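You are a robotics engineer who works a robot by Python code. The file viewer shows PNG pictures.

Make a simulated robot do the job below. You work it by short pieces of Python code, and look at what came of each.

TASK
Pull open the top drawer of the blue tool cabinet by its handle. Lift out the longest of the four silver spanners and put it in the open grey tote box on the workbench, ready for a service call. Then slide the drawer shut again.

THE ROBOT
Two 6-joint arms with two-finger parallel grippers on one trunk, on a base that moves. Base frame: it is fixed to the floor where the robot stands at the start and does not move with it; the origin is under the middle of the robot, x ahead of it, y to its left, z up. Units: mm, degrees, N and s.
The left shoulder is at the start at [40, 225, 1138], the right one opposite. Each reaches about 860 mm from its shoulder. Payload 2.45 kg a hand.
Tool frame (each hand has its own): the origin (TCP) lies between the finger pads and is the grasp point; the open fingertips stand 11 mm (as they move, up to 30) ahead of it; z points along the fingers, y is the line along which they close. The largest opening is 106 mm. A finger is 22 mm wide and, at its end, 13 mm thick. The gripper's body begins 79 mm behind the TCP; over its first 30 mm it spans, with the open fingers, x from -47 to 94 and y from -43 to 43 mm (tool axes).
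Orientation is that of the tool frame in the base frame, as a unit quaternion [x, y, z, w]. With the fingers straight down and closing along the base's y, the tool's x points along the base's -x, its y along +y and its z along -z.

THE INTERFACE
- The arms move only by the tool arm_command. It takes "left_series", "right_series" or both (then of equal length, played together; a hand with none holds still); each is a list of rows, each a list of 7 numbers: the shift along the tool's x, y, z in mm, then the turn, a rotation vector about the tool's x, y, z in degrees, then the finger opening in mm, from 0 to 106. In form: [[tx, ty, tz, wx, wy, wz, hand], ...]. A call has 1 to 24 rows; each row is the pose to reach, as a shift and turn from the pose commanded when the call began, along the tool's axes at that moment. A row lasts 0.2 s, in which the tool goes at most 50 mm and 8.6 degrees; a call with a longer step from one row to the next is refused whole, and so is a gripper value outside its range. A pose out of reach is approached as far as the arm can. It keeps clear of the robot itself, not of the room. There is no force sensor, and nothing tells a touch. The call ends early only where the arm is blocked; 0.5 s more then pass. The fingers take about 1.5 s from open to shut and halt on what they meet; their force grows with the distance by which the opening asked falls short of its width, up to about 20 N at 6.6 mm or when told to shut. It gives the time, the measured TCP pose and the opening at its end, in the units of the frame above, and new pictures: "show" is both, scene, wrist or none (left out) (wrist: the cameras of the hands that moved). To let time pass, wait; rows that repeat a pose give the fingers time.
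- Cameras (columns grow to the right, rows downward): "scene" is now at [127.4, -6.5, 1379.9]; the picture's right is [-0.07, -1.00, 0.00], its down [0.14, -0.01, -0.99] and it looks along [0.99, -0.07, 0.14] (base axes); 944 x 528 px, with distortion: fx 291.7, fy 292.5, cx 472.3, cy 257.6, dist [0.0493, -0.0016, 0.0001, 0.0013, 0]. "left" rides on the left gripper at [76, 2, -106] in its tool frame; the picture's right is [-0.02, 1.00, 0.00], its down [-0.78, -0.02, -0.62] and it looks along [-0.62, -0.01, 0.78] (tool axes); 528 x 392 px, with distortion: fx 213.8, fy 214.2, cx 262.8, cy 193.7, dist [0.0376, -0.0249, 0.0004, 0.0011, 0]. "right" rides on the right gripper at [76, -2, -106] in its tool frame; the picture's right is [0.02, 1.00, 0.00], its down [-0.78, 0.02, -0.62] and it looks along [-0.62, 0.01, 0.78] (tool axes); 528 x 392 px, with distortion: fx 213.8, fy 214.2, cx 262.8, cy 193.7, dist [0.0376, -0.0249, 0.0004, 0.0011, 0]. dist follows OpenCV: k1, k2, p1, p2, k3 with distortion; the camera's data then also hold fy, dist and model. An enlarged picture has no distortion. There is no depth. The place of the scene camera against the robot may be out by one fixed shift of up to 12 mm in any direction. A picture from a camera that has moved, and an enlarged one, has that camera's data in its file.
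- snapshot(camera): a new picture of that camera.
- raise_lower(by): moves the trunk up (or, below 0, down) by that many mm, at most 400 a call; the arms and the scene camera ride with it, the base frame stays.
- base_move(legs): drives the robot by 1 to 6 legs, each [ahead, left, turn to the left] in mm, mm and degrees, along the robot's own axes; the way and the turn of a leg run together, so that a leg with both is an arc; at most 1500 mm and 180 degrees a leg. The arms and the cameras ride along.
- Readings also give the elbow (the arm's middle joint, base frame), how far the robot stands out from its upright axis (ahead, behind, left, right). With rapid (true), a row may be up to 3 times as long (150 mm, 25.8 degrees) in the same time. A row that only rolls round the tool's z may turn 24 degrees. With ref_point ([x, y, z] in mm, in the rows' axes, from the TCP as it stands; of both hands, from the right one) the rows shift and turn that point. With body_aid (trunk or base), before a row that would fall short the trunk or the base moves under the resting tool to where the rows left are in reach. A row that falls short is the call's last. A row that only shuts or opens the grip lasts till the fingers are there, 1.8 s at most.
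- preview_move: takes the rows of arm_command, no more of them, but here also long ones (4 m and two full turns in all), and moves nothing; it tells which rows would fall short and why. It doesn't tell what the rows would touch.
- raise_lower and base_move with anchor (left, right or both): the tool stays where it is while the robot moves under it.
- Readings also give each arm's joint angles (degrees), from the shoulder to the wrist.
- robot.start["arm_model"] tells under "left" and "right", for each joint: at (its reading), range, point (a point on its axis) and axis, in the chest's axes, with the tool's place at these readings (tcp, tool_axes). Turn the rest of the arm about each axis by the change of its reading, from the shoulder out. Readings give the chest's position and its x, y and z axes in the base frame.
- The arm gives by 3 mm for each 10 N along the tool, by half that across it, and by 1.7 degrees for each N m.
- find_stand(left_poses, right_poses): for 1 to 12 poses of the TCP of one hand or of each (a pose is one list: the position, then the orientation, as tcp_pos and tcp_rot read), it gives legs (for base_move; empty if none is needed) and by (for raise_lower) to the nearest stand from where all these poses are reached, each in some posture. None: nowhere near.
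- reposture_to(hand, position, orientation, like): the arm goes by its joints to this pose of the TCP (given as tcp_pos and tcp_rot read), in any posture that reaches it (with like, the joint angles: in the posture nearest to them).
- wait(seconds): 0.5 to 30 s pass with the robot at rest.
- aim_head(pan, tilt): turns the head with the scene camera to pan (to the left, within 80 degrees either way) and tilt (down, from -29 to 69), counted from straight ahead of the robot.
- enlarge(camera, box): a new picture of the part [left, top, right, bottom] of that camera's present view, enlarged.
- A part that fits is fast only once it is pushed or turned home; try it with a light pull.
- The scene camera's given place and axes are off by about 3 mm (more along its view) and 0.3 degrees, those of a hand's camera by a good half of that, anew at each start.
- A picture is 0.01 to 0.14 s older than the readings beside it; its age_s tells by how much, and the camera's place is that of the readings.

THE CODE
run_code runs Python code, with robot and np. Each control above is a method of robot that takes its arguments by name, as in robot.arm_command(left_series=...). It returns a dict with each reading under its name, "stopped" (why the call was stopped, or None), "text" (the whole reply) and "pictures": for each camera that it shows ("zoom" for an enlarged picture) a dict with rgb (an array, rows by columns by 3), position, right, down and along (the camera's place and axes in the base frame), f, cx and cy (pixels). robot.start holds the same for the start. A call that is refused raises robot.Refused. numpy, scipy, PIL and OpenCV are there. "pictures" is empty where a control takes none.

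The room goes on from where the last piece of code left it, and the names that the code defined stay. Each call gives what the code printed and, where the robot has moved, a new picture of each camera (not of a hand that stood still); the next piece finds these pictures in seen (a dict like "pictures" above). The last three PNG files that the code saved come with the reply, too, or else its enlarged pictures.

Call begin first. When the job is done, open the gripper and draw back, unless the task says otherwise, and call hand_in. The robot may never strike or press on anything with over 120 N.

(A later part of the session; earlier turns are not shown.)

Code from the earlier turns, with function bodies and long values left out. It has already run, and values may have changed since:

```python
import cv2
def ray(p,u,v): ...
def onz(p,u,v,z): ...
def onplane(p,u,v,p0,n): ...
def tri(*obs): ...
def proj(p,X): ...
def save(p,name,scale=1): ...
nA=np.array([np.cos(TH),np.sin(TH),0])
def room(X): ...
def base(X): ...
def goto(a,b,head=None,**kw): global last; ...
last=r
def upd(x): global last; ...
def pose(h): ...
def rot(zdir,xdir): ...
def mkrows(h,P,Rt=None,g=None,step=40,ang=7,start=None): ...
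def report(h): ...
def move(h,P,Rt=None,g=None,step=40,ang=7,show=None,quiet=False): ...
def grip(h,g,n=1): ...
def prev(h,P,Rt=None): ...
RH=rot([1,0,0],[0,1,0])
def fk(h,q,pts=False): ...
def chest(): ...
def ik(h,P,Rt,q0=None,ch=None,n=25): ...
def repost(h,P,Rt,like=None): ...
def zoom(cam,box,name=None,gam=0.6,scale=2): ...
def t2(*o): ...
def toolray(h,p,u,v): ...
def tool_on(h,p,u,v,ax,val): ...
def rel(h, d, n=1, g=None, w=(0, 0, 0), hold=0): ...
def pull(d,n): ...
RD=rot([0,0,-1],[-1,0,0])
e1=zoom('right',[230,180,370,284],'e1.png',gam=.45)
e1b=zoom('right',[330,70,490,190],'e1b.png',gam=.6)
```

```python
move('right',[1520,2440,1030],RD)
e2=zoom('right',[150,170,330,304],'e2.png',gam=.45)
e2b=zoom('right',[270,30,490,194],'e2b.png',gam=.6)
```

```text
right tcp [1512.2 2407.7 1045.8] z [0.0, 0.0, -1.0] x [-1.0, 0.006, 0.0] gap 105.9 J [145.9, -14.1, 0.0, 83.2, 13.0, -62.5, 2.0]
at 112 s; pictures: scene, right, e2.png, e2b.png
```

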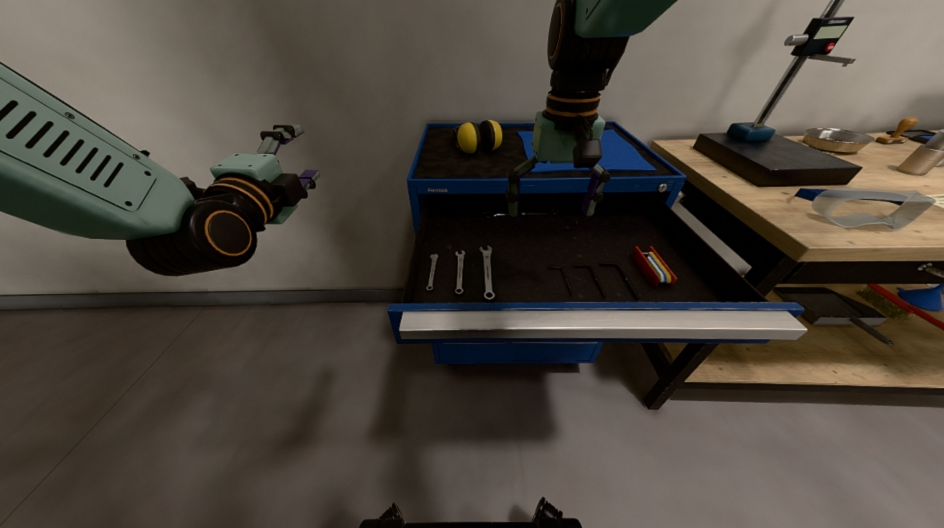

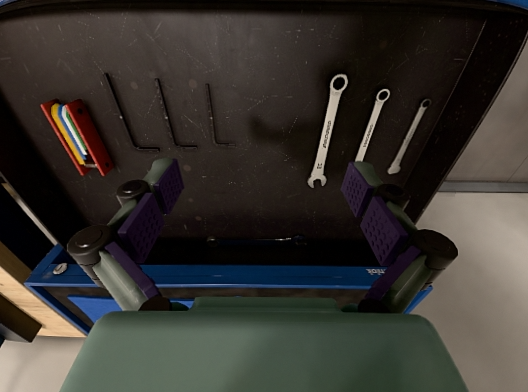

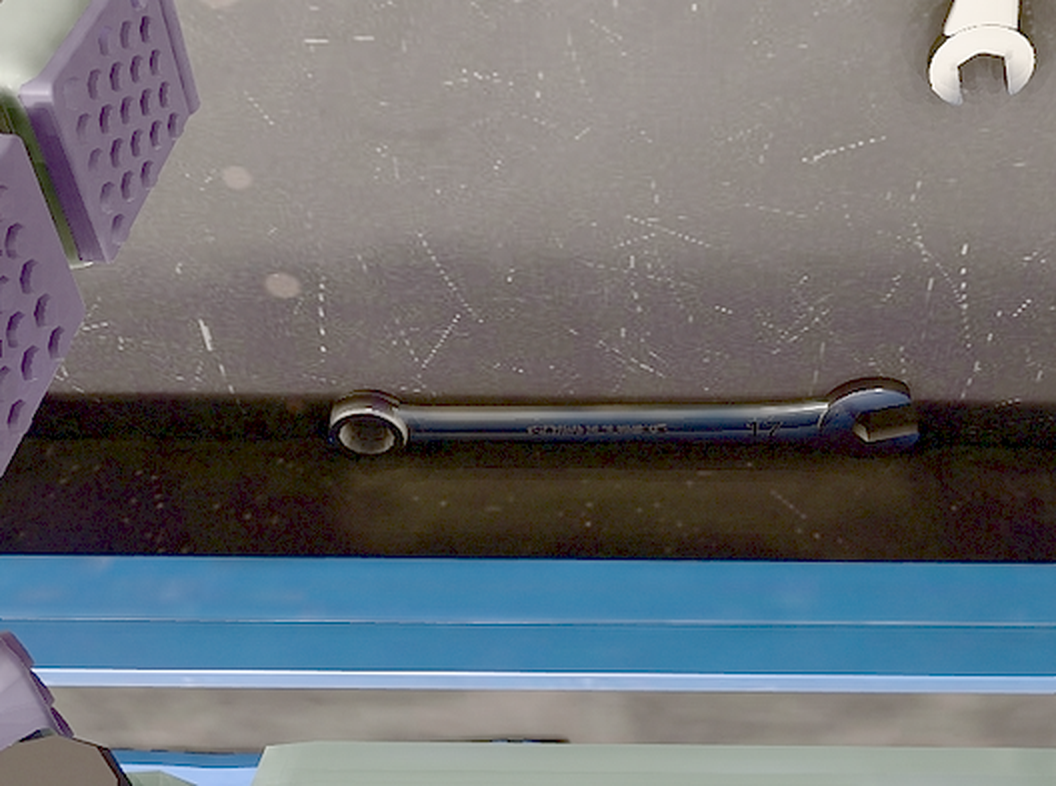

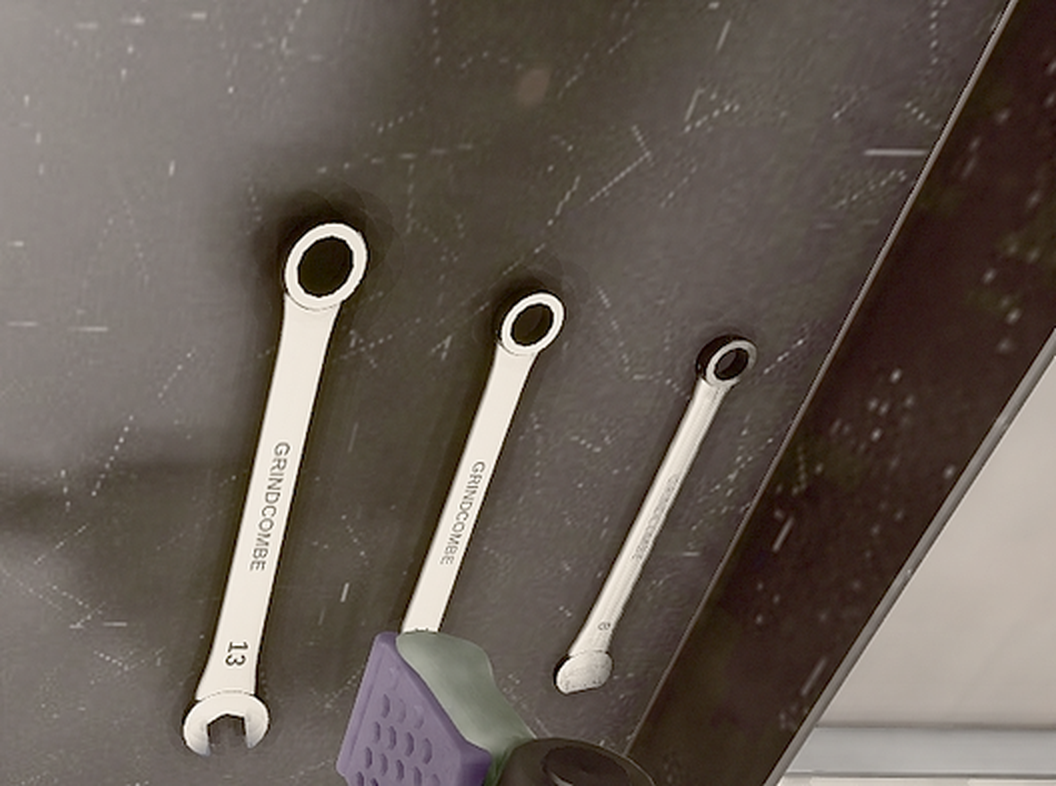

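```python
print(last['text'][:600])
print('spot1',t2((e1,110,108),(e2,236,177)))
print('spot2',t2((e1,138,234),(e2,282,286)))
print('scr',t2((e1,762,87),(e2,806,160)))
print('scr2',t2((e1,284,328),(e2,424,362)))
print('ring17',t2((e1,212,408),(e2,367,433)))
print('jaw17',t2((e1,771,398),(e2,856,423)))
print('ring13',t2((e1b,400,160),(e2b,326,264)))
print('ring10',t2((e1b,630,223),(e2b,531,323)))
print('ring8',t2((e1b,856,271),(e2b,731,364)))
print('backscr',t2((e1,718,503),(e2,804,518)))
def z2(p,u,v,z): return room(onz(p,(u+.5)/2-.5,(v+.5)/2-.5,z))
def a2(p,u,v,a): return room(onplane(p,(u+.5)/2-.5,(v+.5)/2-.5,base([a,0,0]),nA))
for nm,p,a,b in (('17',e2,(330,430),(918,425)),('13',e2b,(335,224),(220,755)),('10',e1b,(645,190),(410,692)),('8',e1b,(872,245),(625,660))):
    A_,B_=z2(p,*a,858),z2(p,*b,858);print(nm,A_,B_,np.linalg.norm(A_-B_))
print('rail bottom',a2(e2,500,557,1773),a2(e1,500,539,1773),'top',a2(e2,500,671,1773),a2(e1,500,659,1773))
```

```text
clock: 112.3
left_tcp_pos: [3196.9, 394.6, 1102.2]
left_tcp_rot: [0.674, 0.215, 0.214, 0.674]
left_finger_gap: 60.1
left_joint angles: [147.2, 19.2, 0.0, 127.0, -11.5, 68.5, -102.0]
left_elbow: [3031.3, 716.8, 1381.7]
right_tcp_pos: [2836.0, 201.7, 1045.8]
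right_tcp_rot: [0.455, 0.89, 0.0, 0.0]
right_finger_gap: 105.9
right_joint angles: [145.9, -14.1, 0.0, 83.2, 13.0, -62.5, 2.0]
right_elbow: [2652.5, 429.6, 1384.9]
right hand out of reach, approached as far as the arm can: row 4 (row 4: the arm would meet the robot's body; short by 38.0 mm and 0.0 degrees)
right joints allow a turn about the
spot1 (array([1692.2, 2278.1,  850. ]), [1.0, 1.0])
spot2 (array([1739.1, 2284.6,  850.7]), [0.8, 0.8])
scr (array([1681.2, 2455.6,  851.5]), [0.8, 0.8])
scr2 (array([1777.2, 2328.4,  850.7]), [1.4, 1.4])
ring17 (array([1803.9, 2306.5,  860.5]), [0.9, 0.9])
jaw17 (array([1806.9, 2485.2,  851.2]), [0.9, 0.9])
ring13 (array([1492. , 2500.5,  862.7]), [0.5, 0.5])
ring10 (array([1504.9, 2558.5,  862.9]), [0.1, 0.1])
ring8 (array([1514.7, 2617.1,  862.7]), [0.2, 0.2])
backscr (array([1822.3, 2464.5,  881.4]), [0.5, 0.5])
17 [1804.  2292.5  858. ] [1798.  2505.6  858. ] 213.26459802759342
13 [1483.1 2502.2  858. ] [1653.2 2501.5  858. ] 170.09529793861032
10 [1499.1 2562.   858. ] [1637.6 2561.8  858. ] 138.54150568149865
8 [1510.4 2621.6  858. ] [1625.7 2619.2  858. ] 115.3375933587709
rail bottom [1773.  2363.3  930.1] [1773.  2384.9  933. ] top [1773.  2367.   966.5] [1773.  2380.5  969.1]
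at 112 s; pictures: none, as the robot has not moved
```

```python
def RT(th): 
    t=np.radians(th);return rot([np.sin(t),0,-np.cos(t)],[-np.cos(t),0,-np.sin(t)])
move('right',[1512,2330,1046],RD)
goto(1060,2560)
print(last['stands out'])
for P,th in (([1690,2300,950],20),([1720,2300,910],42),([1795,2290,880],42),([1700,2290,880],42),([1700,2400,878],0)):
    print(P,th,ik('right',P,RT(th),q0=last['right_joint angles']))
move('right',[1680,2330,960],RT(10))
h1=zoom('right',[180,150,380,298],'h1.png',gam=.45)
```

```text
right tcp [1510.5 2331.5 1045.6] z [-0.001, -0.003, -1.0] x [-1.0, -0.004, 0.001] gap 105.9 J [146.2, -2.9, 0.0, 85.6, 2.7, -60.6, -0.2]
stopped None room [1062.6 2558.5    0. ] -54.1
[615.0, 335.0, 396.0, 390.0]
[1690, 2300, 950] 20 [array([132.4,   4.7,   0. ,  82.6,  -3.7, -29.9,  -1.3])]
[1720, 2300, 910] 42 [array([127.8,   5.5,   0. ,  93.1,  -3.3,   7.1,  -2.4])]
[1795, 2290, 880] 42 [array([113.8,   5.2,   0. ,  68.4,  24.3,  -3.9, -29.3])]
[1700, 2290, 880] 42 [array([125.8,   7.7,   0. ,  96.7,  -3.8,  12.8,  -4.1])]
[1700, 2400, 878] 0 [array([109.8,  -7. ,   0. ,  48.2,   2.6, -61.6,   5.2])]
right tcp [1682.9 2331.9  958. ] z [0.171, -0.003, -0.985] x [-0.985, 0.001, -0.171] gap 105.9 J [129.7, 0.3, 0.0, 73.6, -0.2, -46.1, -0.2]
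at 118 s; pictures: scene, right, left, h1.png
```

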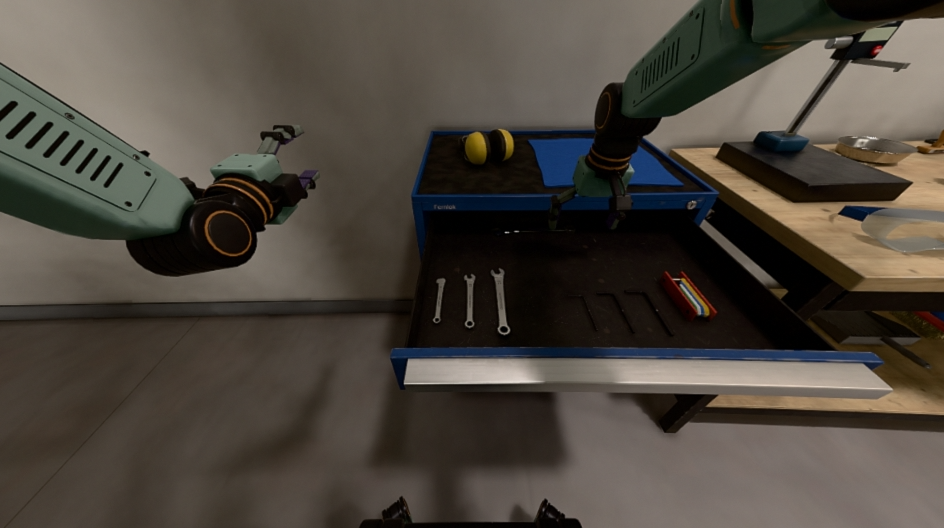

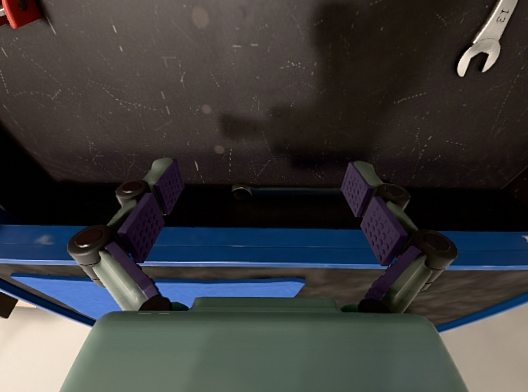

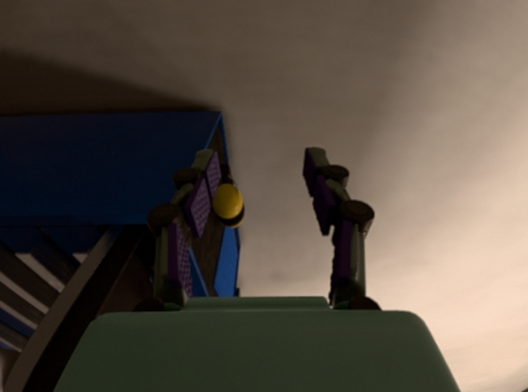

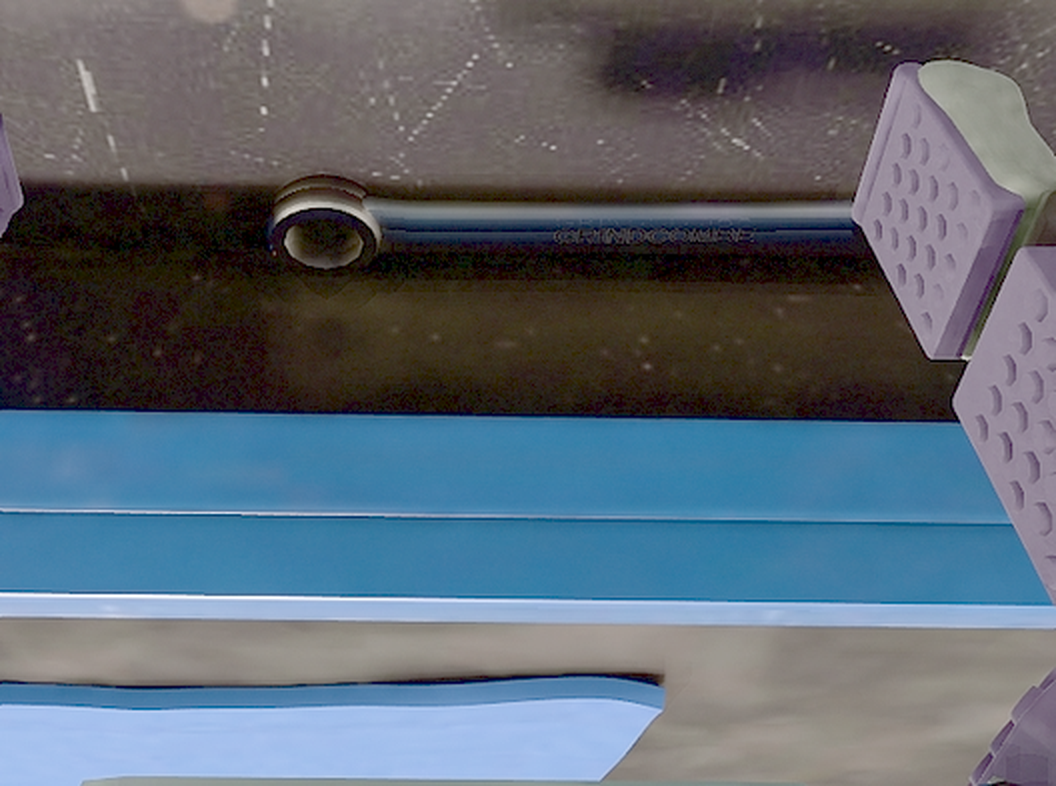

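```python
move('left',[1640,2850,1130],RH)
upd(robot.raise_lower(by=-190,anchor='right'));report('right');report('left')
upd(robot.aim_head(pan=-10,tilt=28))
for P,th in (([1795,2290,880],42),([1700,2290,880],42),([1700,2400,878],0)):
    print(P,th,ik('right',P,RT(th),q0=last['right_joint angles']))
move('right',[1715,2300,915],RT(35),g=40,step=25,ang=5)
grip('right',40)
h2=zoom('right',[170,90,370,238],'h2.png',gam=.45)
```

```text
left tcp [1639.8 2848.1 1129.9] z [1.0, -0.002, -0.004] x [0.002, 1.0, -0.002] gap 60.1 J [153.7, 25.3, 0.0, 129.0, -12.2, 63.5, -107.4]
right tcp [1683.1 2331.4  958.3] z [0.17, -0.001, -0.985] x [-0.985, 0.001, -0.17] gap 105.9 J [140.3, 0.3, 0.0, 56.8, -0.2, -73.5, -0.3]
left tcp [1640.  2847.3  940. ] z [1.0, -0.001, -0.002] x [0.001, 1.0, -0.001] gap 60.1 J [153.7, 25.1, 0.0, 128.9, -12.1, 63.5, -107.2]
[1795, 2290, 880] 42 [array([133.7,   5.4,   0. ,  69.3,  -0.3, -22.5,  -5.2])]
[1700, 2290, 880] 42 [array([149.5,   8.1,   0. ,  97.4, -13.5, -10.3,   5.5])]
[1700, 2400, 878] 0 [array([123.3,  -6.5,   0. ,  39.7,   3.6, -83.5,   4.9])]
right tcp [1714.7 2299.2  915.2] z [0.571, 0.001, -0.821] x [-0.821, -0.001, -0.571] gap 40.2 J [147.9, 5.0, 0.0, 84.3, -4.1, -28.7, -1.1]
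right tcp [1714.6 2299.4  915.4] z [0.571, 0.001, -0.821] x [-0.821, -0.001, -0.571] gap 40.2 J [147.9, 5.0, 0.0, 84.3, -4.1, -28.8, -1.1]
at 127 s; pictures: scene, right, left, h2.png
```

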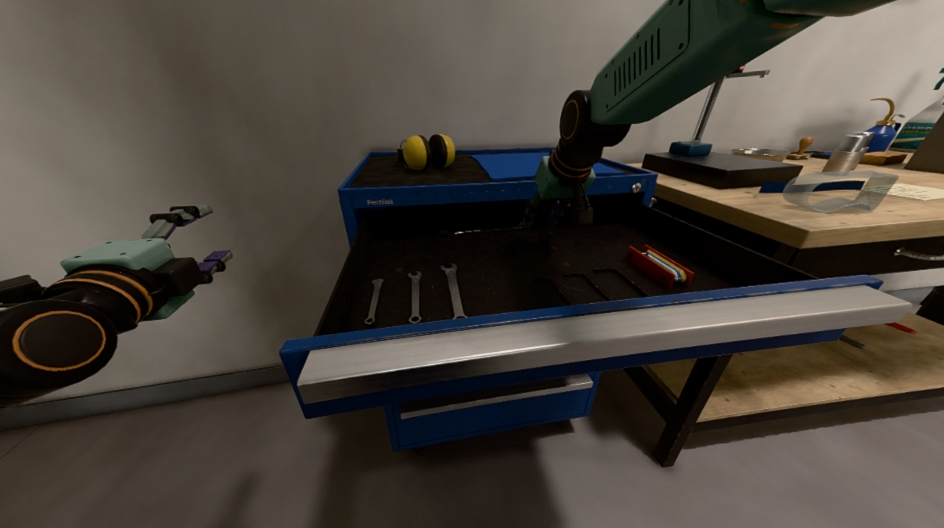

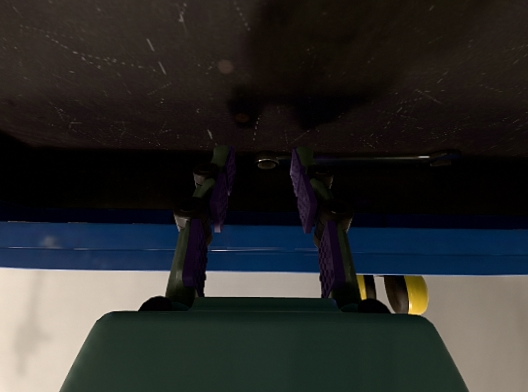

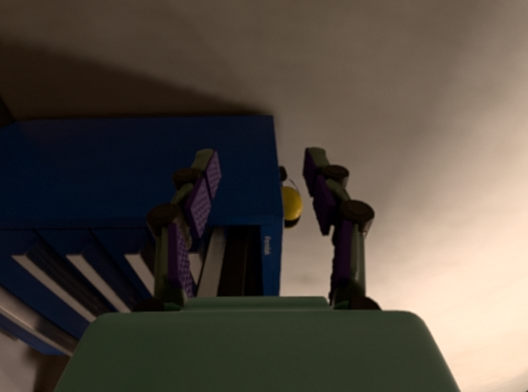

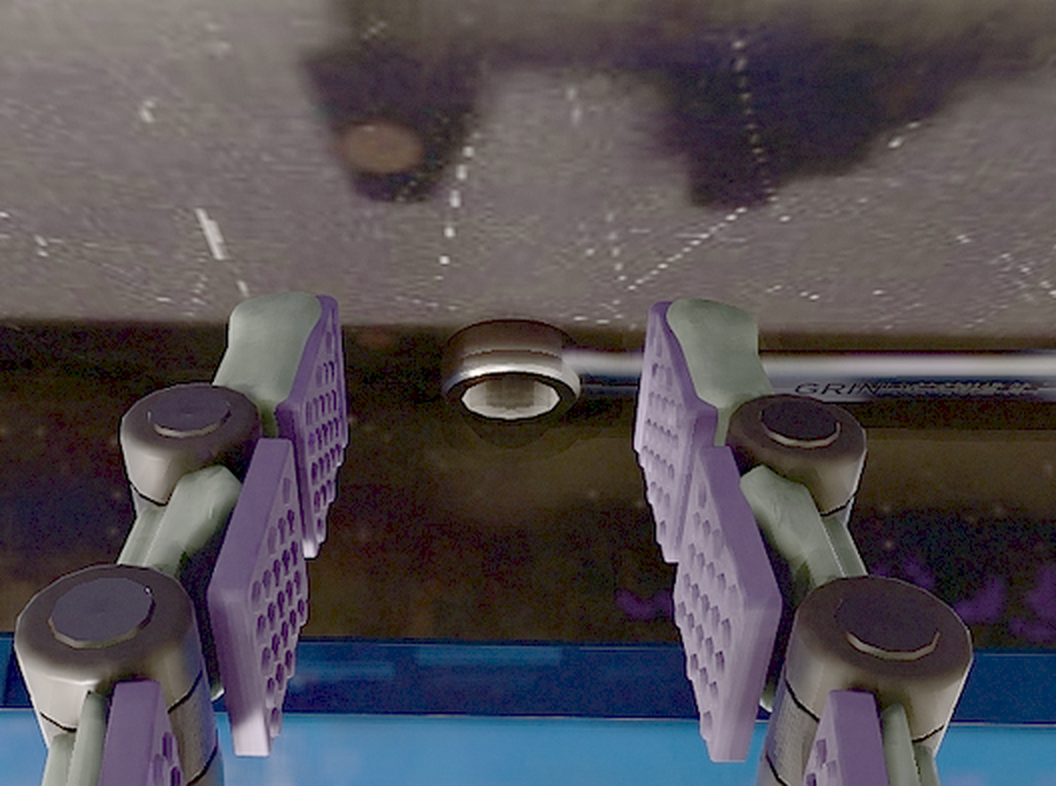

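```python
print('ring',t2((e1,212,408),(e2,367,433),(h1,324,239),(h2,511,397)))
print('ring',t2((h1,324,239),(h2,511,397)))
print('spot2',t2((e1,138,234),(e2,282,286),(h2,381,147)))
print('scr2',t2((e1,284,328),(e2,424,362),(h1,411,137),(h2,631,286)))
for z in (860,862,864): print(z,'hole',z2(h2,462,397,z),z2(h2,560,397,z),z2(h2,511,375,z),z2(h2,511,419,z),'outer',z2(h2,442,392,z),z2(h2,581,392,z))
# horizontal edges: intersect (a,z) rays
def edge(*o):
    A=np.zeros((2,2));b=np.zeros(2)
    for p,u,v in o:
        oo,d=ray(p,(u+.5)/2-.5,(v+.5)/2-.5);oo=room(oo)[[0,2]];d=room(d)[[0,2]];d/=np.linalg.norm(d);M=np.eye(2)-np.outer(d,d);A+=M;b+=M@oo
    return np.linalg.solve(A,b)
print('rail bottom',edge((h1,324,413),(h2,511,640),(e2,367,556)),'seam',edge((h1,324,515),(h2,511,716),(e2,367,622)))
print('back wall foot',z2(h1,500,279,850.5),z2(h2,420,425,850.5),z2(e2,600,450,850.5),z2(e2,200,443,850.5))
print('backscr',t2((e1,718,503),(e2,804,518)),t2((e1,471,491),(e2,584,507),(h1,648,366)))
for nm,(u,v),x in (('R pad near',(336,297),11),('R pad far',(347,440),-11),('L pad near',(651,304),11),('L far',(635,445),-11),('L green tip',(700,299),10),('L outer',(757,320),10),('knuckle',(802,423),14),('knuckle2',(885,622),15)):
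    print(nm,tool_on('right',h2,u/2,v/2,0,x))
```

```text
ring (array([1801.6, 2306. ,  862.5]), [1.1, 1.4, 0.9, 1.1])
ring (array([1798.9, 2305.3,  864.4]), [0.2, 0.2])
spot2 (array([1740.3, 2283.8,  849.6]), [1.0, 0.9, 0.9])
scr2 (array([1777.9, 2327.4,  850.3]), [1.7, 1.6, 1.1, 1.2])
860 hole [1809.4 2295.2  860. ] [1808.3 2315.6  860. ] [1798.3 2305.   860. ] [1820.4 2305.8  860. ] outer [1807.1 2291.   860. ] [1805.6 2319.7  860. ]
862 hole [1804.9 2295.2  862. ] [1803.9 2315.2  862. ] [1794.1 2304.9  862. ] [1815.7 2305.6  862. ] outer [1802.7 2291.2  862. ] [1801.3 2319.3  862. ]
864 hole [1800.5 2295.3  864. ] [1799.5 2314.9  864. ] [1789.9 2304.8  864. ] [1811.1 2305.5  864. ] outer [1798.3 2291.3  864. ] [1796.9 2318.9  864. ]
rail bottom [1798.6  914. ] seam [1821.3  925. ]
back wall foot [1829.8 2351.1  850.5] [1847.2 2284.5  850.5] [1823.8 2389.9  850.5] [1821.8 2239.5  850.5]
backscr (array([1822.3, 2464.5,  881.4]), [0.5, 0.5]) (array([1813.7, 2385.7,  886.1]), [1.0, 2.4, 3.3])
R pad near [ 11.  -19.2  27.9]
R pad far [-11.  -19.1  28.2]
L pad near [11.  21.3 27.8]
L far [-11.   21.5  28.4]
L green tip [10.  28.3 31.7]
L outer [10.  34.8 26. ]
knuckle [14.  33.3 -5.1]
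knuckle2 [ 15.   33.1 -37.2]
at 127 s; pictures: none, as the robot has not moved
```

```python
for nm,p,u,vs in (('h1',h1,324,(413,515,597,620)),('h2',h2,511,(640,716)),('e2',e2,367,(556,622,670,688)),('e1',e1,212,(538,603,658,679))):
    print(nm,room(p['position']),[a2(p,u,v,1773)[2].round(1) for v in vs],[a2(p,u,v,1790)[2].round(1) for v in vs])
h2b=zoom('right',[20,190,180,310],'h2b.png',gam=.6)
im=cv2.resize((255*(seen['right']['rgb']/255.)**.5).astype(np.uint8),None,fx=2,fy=2,interpolation=cv2.INTER_CUBIC)
for z in (931,950,968):
    for b in range(2050,2700,50):
        u,v=proj(seen['right'],base([1773,b,z]));cv2.circle(im,(int(u*2),int(v*2)),3,(255,0,0),-1)
save(im,'ov.png')
```

```text
h1 [1589.  2330.1 1048.9] [np.float64(931.0), np.float64(952.2), np.float64(967.3), np.float64(971.3)] [np.float64(920.1), np.float64(943.2), np.float64(959.7), np.float64(964.1)]
h2 [1590.7 2298.9  959. ] [np.float64(919.5), np.float64(931.9)] [np.float64(915.8), np.float64(929.4)]
e2 [1435.1 2407.2 1151.9] [np.float64(930.2), np.float64(951.9), np.float64(966.5), np.float64(971.8)] [np.float64(919.0), np.float64(941.9), np.float64(957.2), np.float64(962.7)]
e1 [1413.4 2312.1 1200.7] [np.float64(933.6), np.float64(953.7), np.float64(969.5), np.float64(975.4)] [np.float64(920.9), np.float64(942.0), np.float64(958.6), np.float64(964.7)]
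at 127 s; pictures: h2b.png, ov.png
```

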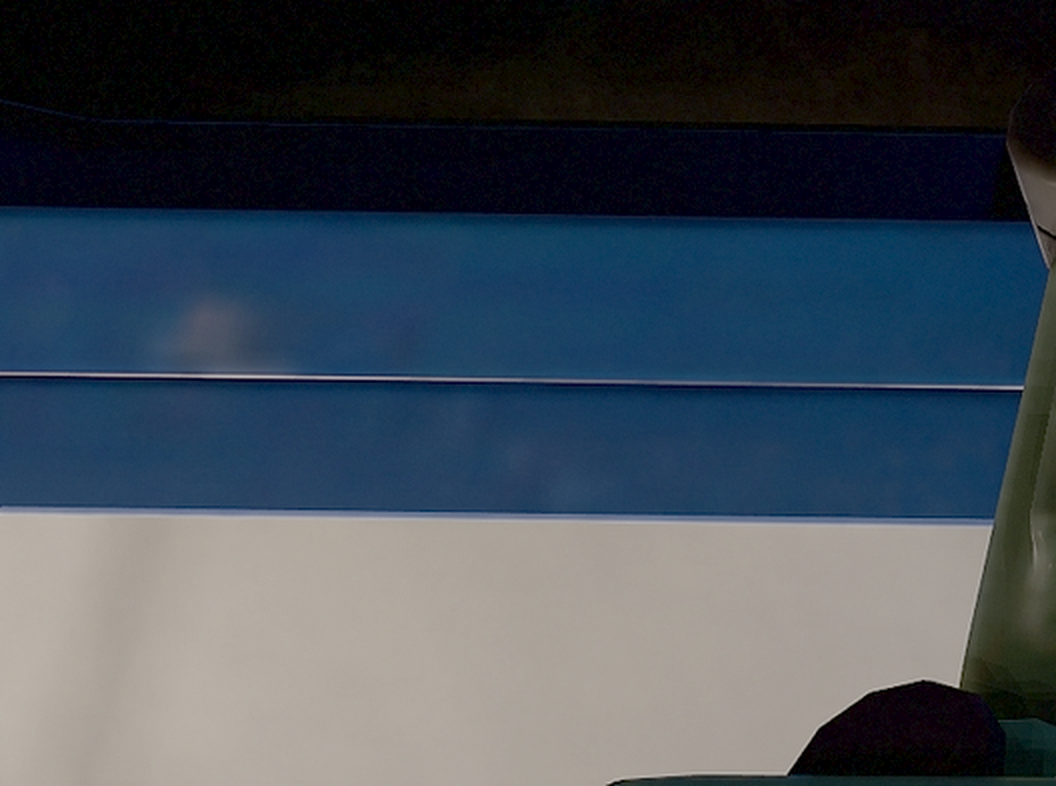

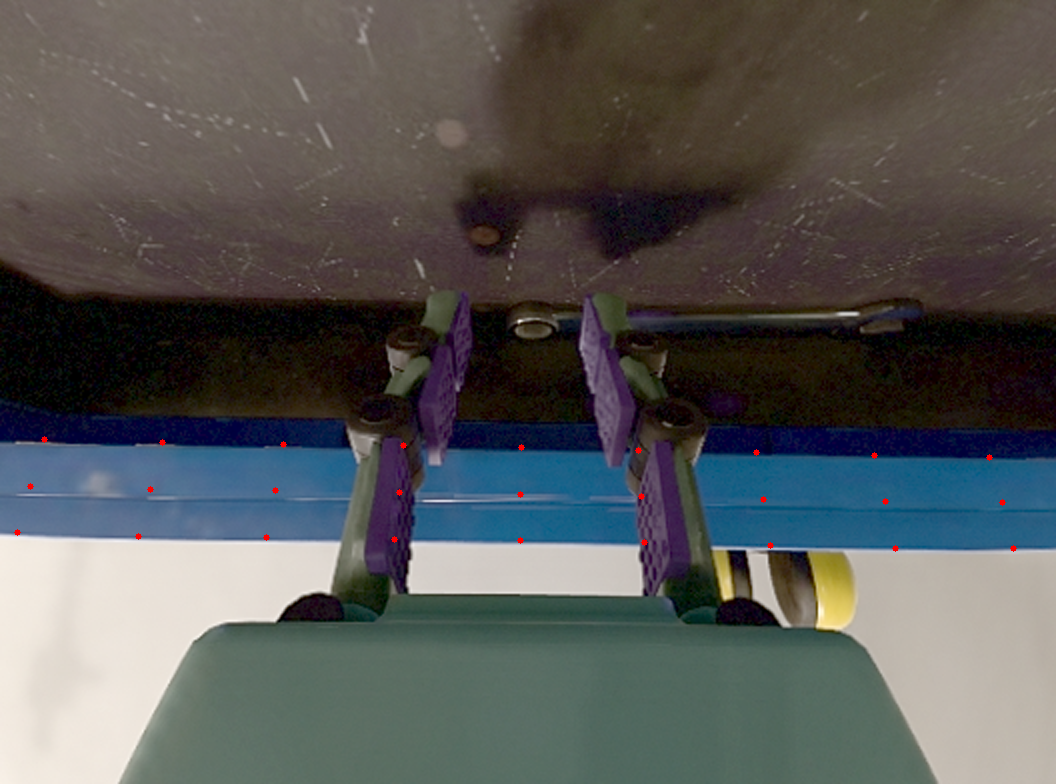

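```python
upd(robot.raise_lower(by=-50,anchor='right'));report('right');print(last['trunk travel left (down, up)'],last['stands out'])
for P,th in (([1785,2293,886],48),([1745,2293,898],48),([1685,2293,886],48)):
    print(P,th,ik('right',P,RT(th),q0=last['right_joint angles']))
move('right',[1745,2293,899],RT(48),g=12,step=10,ang=3)
grip('right',12)
k1=zoom('right',[215,110,325,192],'k1.png',gam=.45)
```

```text
right tcp [1715.8 2299.7  917. ] z [0.571, 0.001, -0.821] x [-0.821, -0.001, -0.571] gap 40.2 J [150.6, 4.6, 0.0, 79.5, -3.5, -36.2, -1.5]
[-10.0, 495.0] [683.0, 335.0, 432.0, 390.0]
[1785, 2293, 886] 48 [array([141.3,   5.3,   0. ,  75.8,  -0.9, -17.5,  -4.6])]
[1745, 2293, 898] 48 [array([149.1,   6.2,   0. ,  86.7,  -4.6, -14.4,  -1.7])]
[1685, 2293, 886] 48 [array([157.8,   8.1,   0. , 102.9, -21.9,  -7.2,  14.1])]
right tcp [1743.8 2294.5  897.4] z [0.742, -0.0, -0.67] x [-0.67, -0.001, -0.742] gap 12.0 J [149.2, 6.1, 0.0, 86.7, -4.7, -14.5, -1.6]
right tcp [1743.7 2294.6  897.4] z [0.743, -0.002, -0.669] x [-0.669, -0.002, -0.743] gap 12.0 J [149.1, 6.1, 0.0, 86.7, -4.7, -14.4, -1.6]
at 131 s; pictures: scene, right, left, k1.png
```

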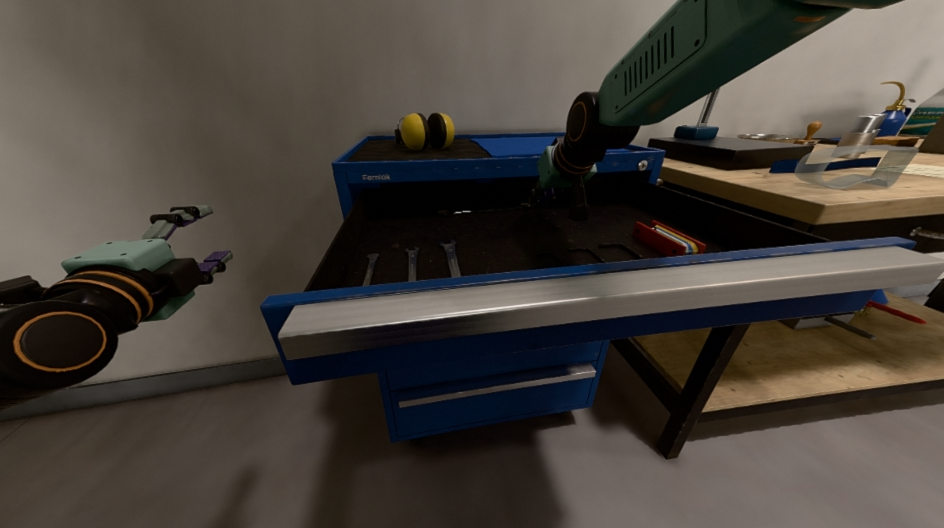

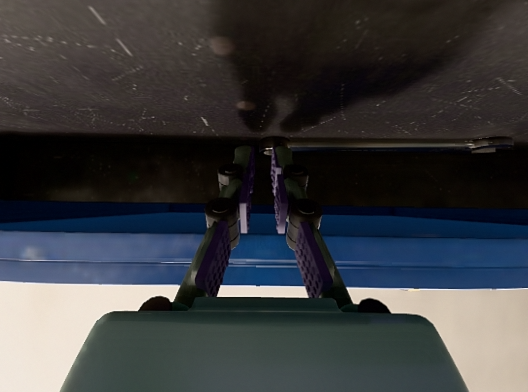

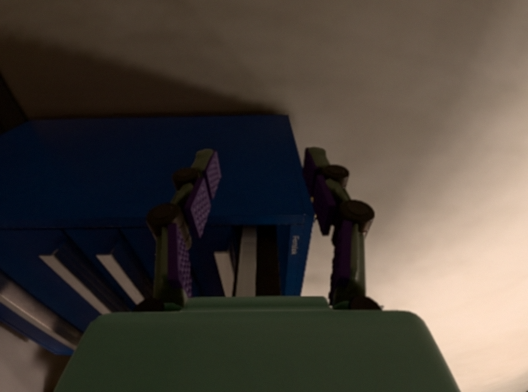

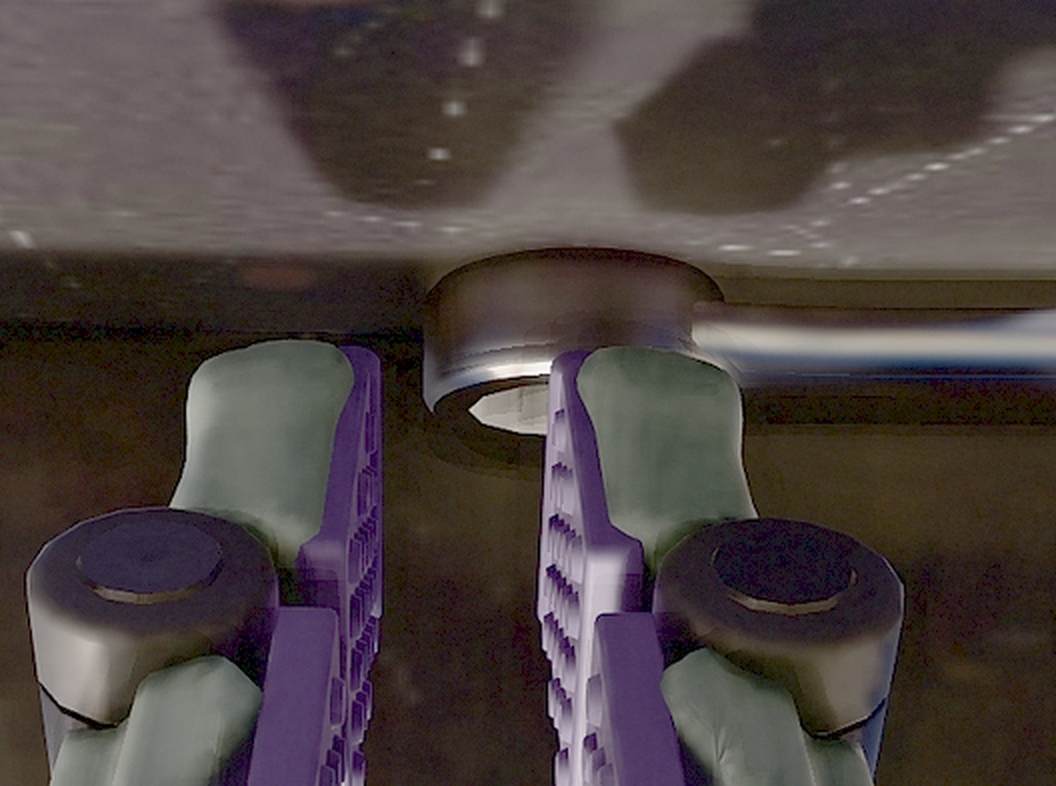

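```python
print('cam',room(k1['position']))
print('hole right corner',t2((h1,285,238),(h2,462,397),(k1,468,410)))
print('hole right corner',t2((h2,462,397),(k1,468,410)))
print('ring foot front',z2(k1,575,247,850.3),'h2',z2(h2,511,320,850.3),'h1',z2(h1,322,175,850.3))
print('outer r',a2(k1,424,380,1800),'hole r',a2(k1,468,410,1800),'outer l',a2(k1,727,310,1800))
print('back foot',z2(k1,200,335,850.3))
P,Q=pose('right')
for nm,(u,v),x in (('R pad near',(378,352),11),('L pad near',(553,356),11),('L green tip',(635,346),11),('L outer',(742,395),11)):
    t=tool_on('right',k1,u/2,v/2,0,x);print(nm,t,P+Q.apply(t))
```

```text
cam [1613.9 2292.8  911.7]
hole right corner (array([1798.4, 2295.6,  864.8]), [0.5, 0.3, 0.2])
hole right corner (array([1798.7, 2295.4,  864.8]), [0.0, 0.0])
ring foot front [1796.2 2304.8  850.3] h2 [1793.6 2304.8  850.3] h1 [1790.8 2304.4  850.3]
outer r [1800.  2291.4  861.8] hole r [1800.  2295.4  864.5] outer l [1800.  2319.1  854.6]
back foot [1827.1 2267.5  850.3]
R pad near [11.  -6.  26.1] [1755.7 2288.5  871.8]
L pad near [11.   6.2 26. ] [1755.7 2300.7  871.8]
L green tip [11.  12.1 27.8] [1757.  2306.6  870.6]
L outer [11.  18.9 20.8] [1751.8 2313.4  875.3]
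at 131 s; pictures: none, as the robot has not moved
```

```python
rel('right',[34,-1.7,-3],n=6)
k2=zoom('right',[215,110,325,192],'k2.png',gam=.45)
k2b=zoom('scene',[480,130,640,230],'k2b.png',gam=.45,scale=1)
```

```text
right tcp [1777.7 2291.2  894.5] z [0.742, -0.0, -0.67] x [-0.67, -0.001, -0.742] gap 12.0 J [142.9, 5.7, 0.0, 76.8, -1.5, -18.1, -4.4]
at 132 s; pictures: scene, right, k2.png, k2b.png
```

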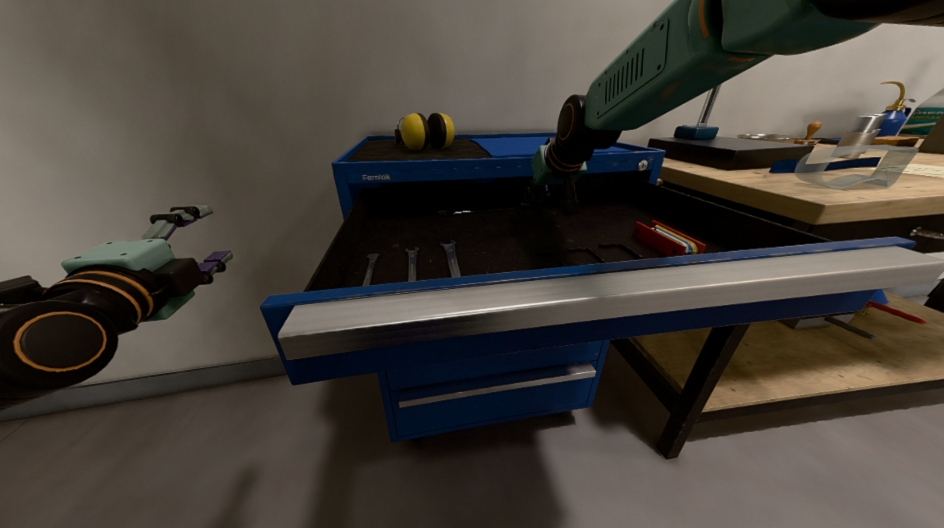

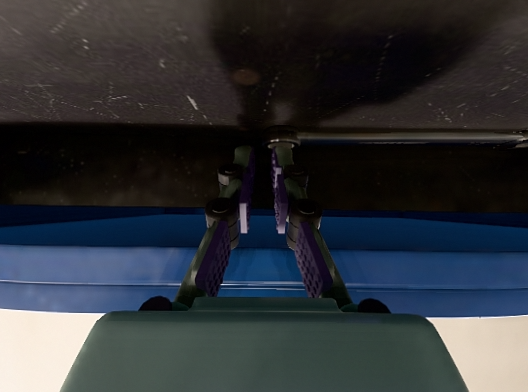

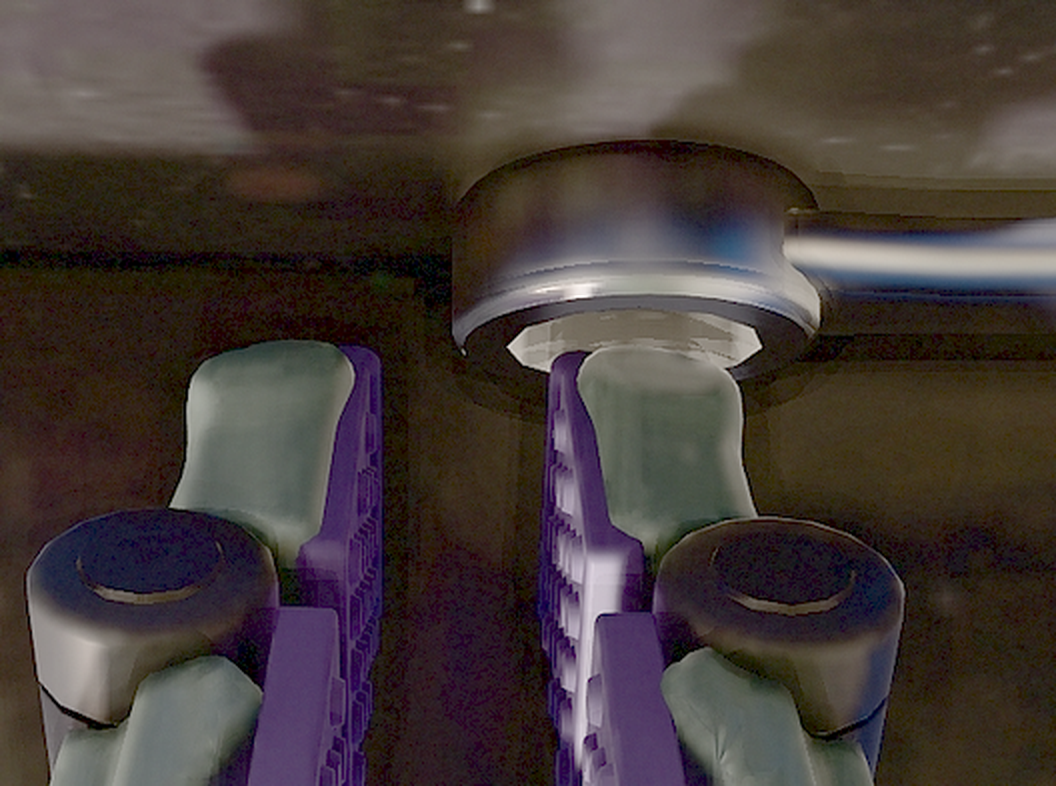

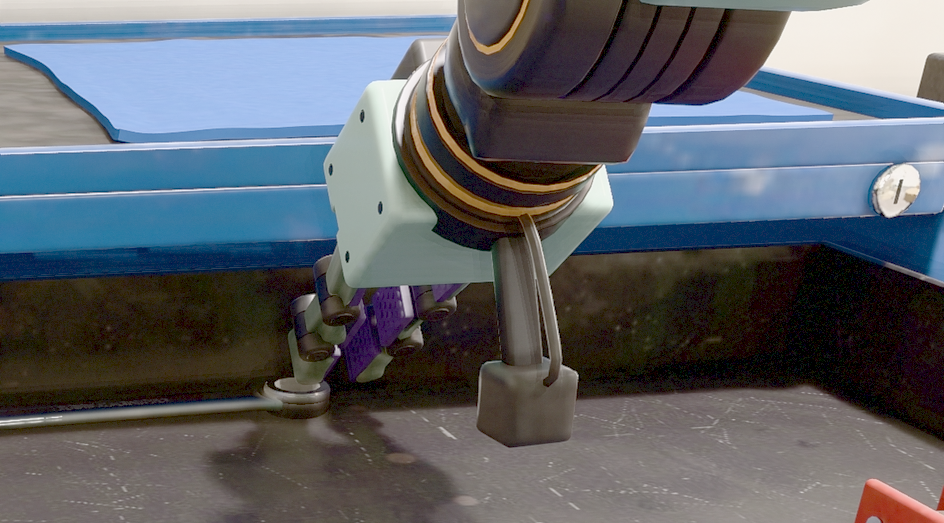

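```python
rel('right',[5,0,-3],n=2)
rel('right',[2.5,0,-5],n=3)
k3=zoom('right',[215,110,325,192],'k3.png',gam=.45)
k3b=zoom('scene',[505,180,585,225],'k3b.png',gam=.45,scale=1)
```

```text
right tcp [1783.  2291.1  890.8] z [0.742, -0.0, -0.67] x [-0.67, -0.001, -0.742] gap 12.0 J [141.8, 5.7, 0.0, 75.5, -1.1, -18.4, -4.7]
right tcp [1785.8 2290.5  887.2] z [0.742, -0.0, -0.67] x [-0.67, -0.001, -0.742] gap 12.3 J [141.0, 5.6, 0.0, 74.8, -0.8, -18.2, -5.0]
at 134 s; pictures: scene, right, k3.png, k3b.png
```

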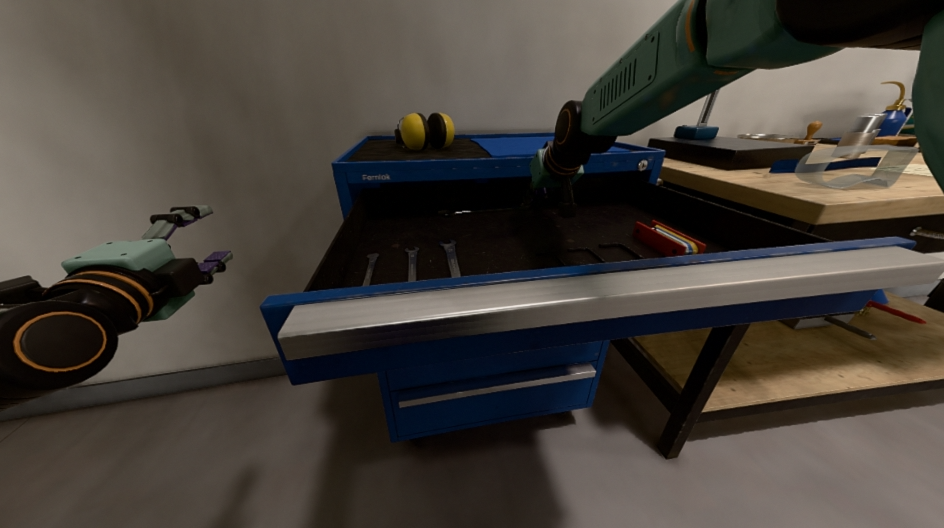

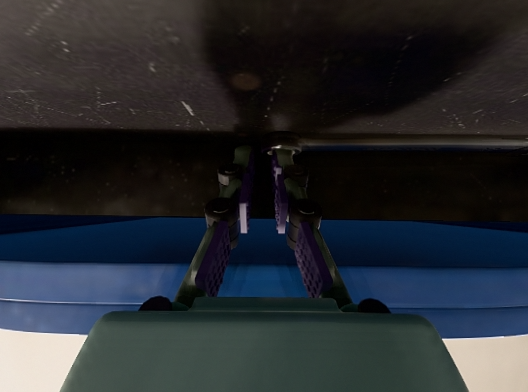

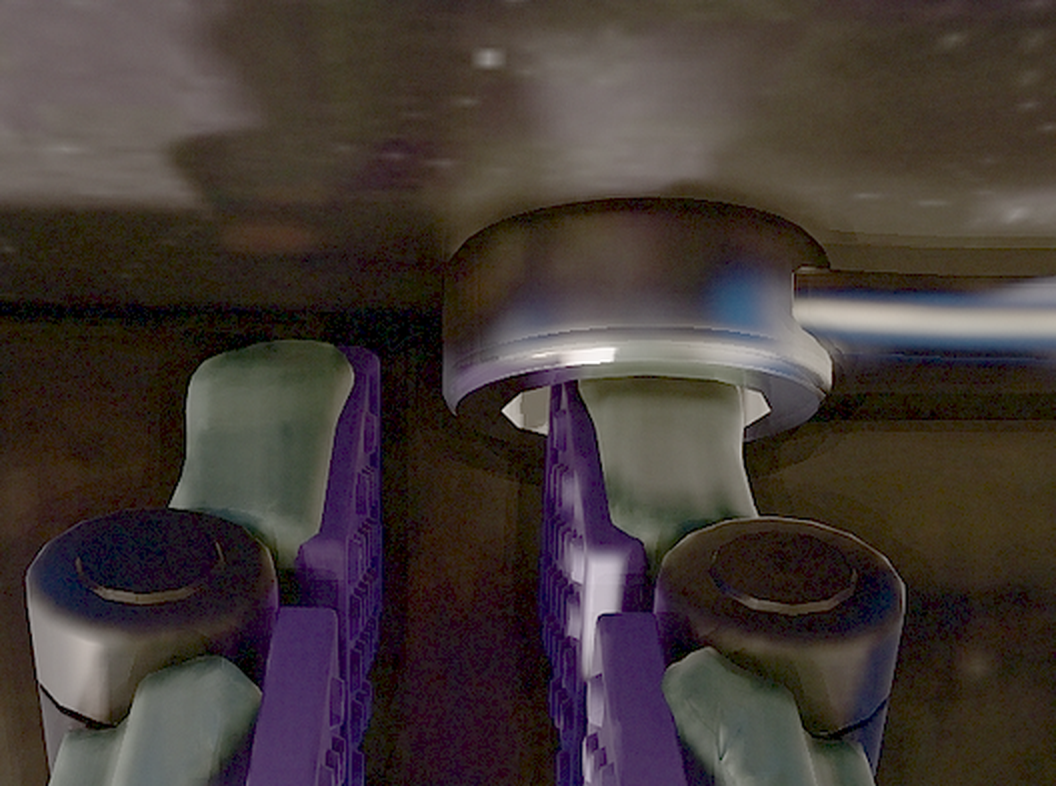

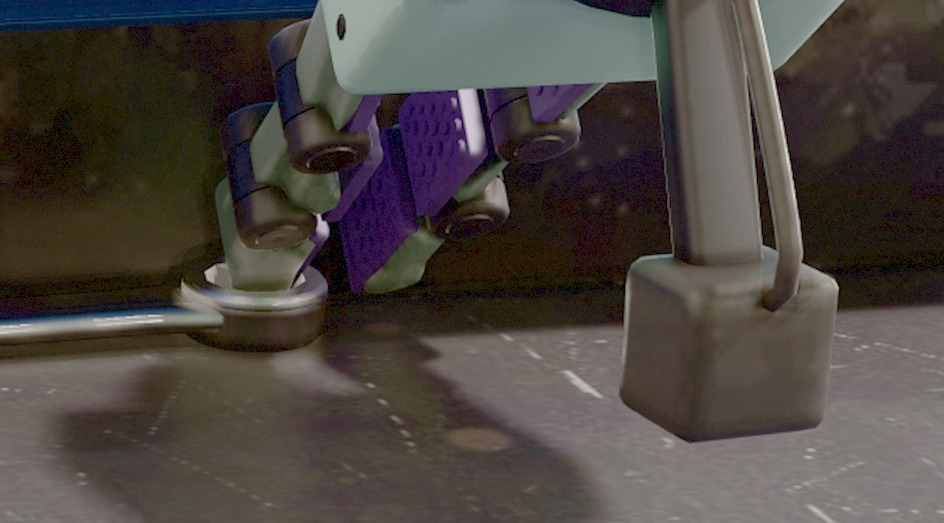

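```python
rel('right',[0,0.3,-1.5],n=2)
grip('right',0,2)
k4=zoom('right',[215,110,325,192],'k4.png',gam=.45)
rel('right',[-15,0,0],n=5)
k5=zoom('right',[215,110,325,192],'k5.png',gam=.45)
k5b=zoom('scene',[430,170,600,265],'k5b.png',gam=.45,scale=1)
```

```text
right tcp [1785.8 2290.6  886.9] z [0.745, -0.003, -0.667] x [-0.667, -0.001, -0.745] gap 12.3 J [141.0, 5.6, 0.0, 74.9, -0.8, -18.0, -4.9]
right tcp [1785.9 2290.9  887.6] z [0.745, 0.001, -0.667] x [-0.667, -0.003, -0.745] gap 3.5 J [141.0, 5.6, 0.0, 75.0, -0.8, -17.7, -4.9]
right tcp [1770.8 2291.6  887.9] z [0.747, -0.001, -0.664] x [-0.664, -0.002, -0.747] gap 3.5 J [143.8, 5.9, 0.0, 80.0, -2.2, -15.4, -3.8]
at 137 s; pictures: scene, right, k4.png, k5.png, k5b.png
```

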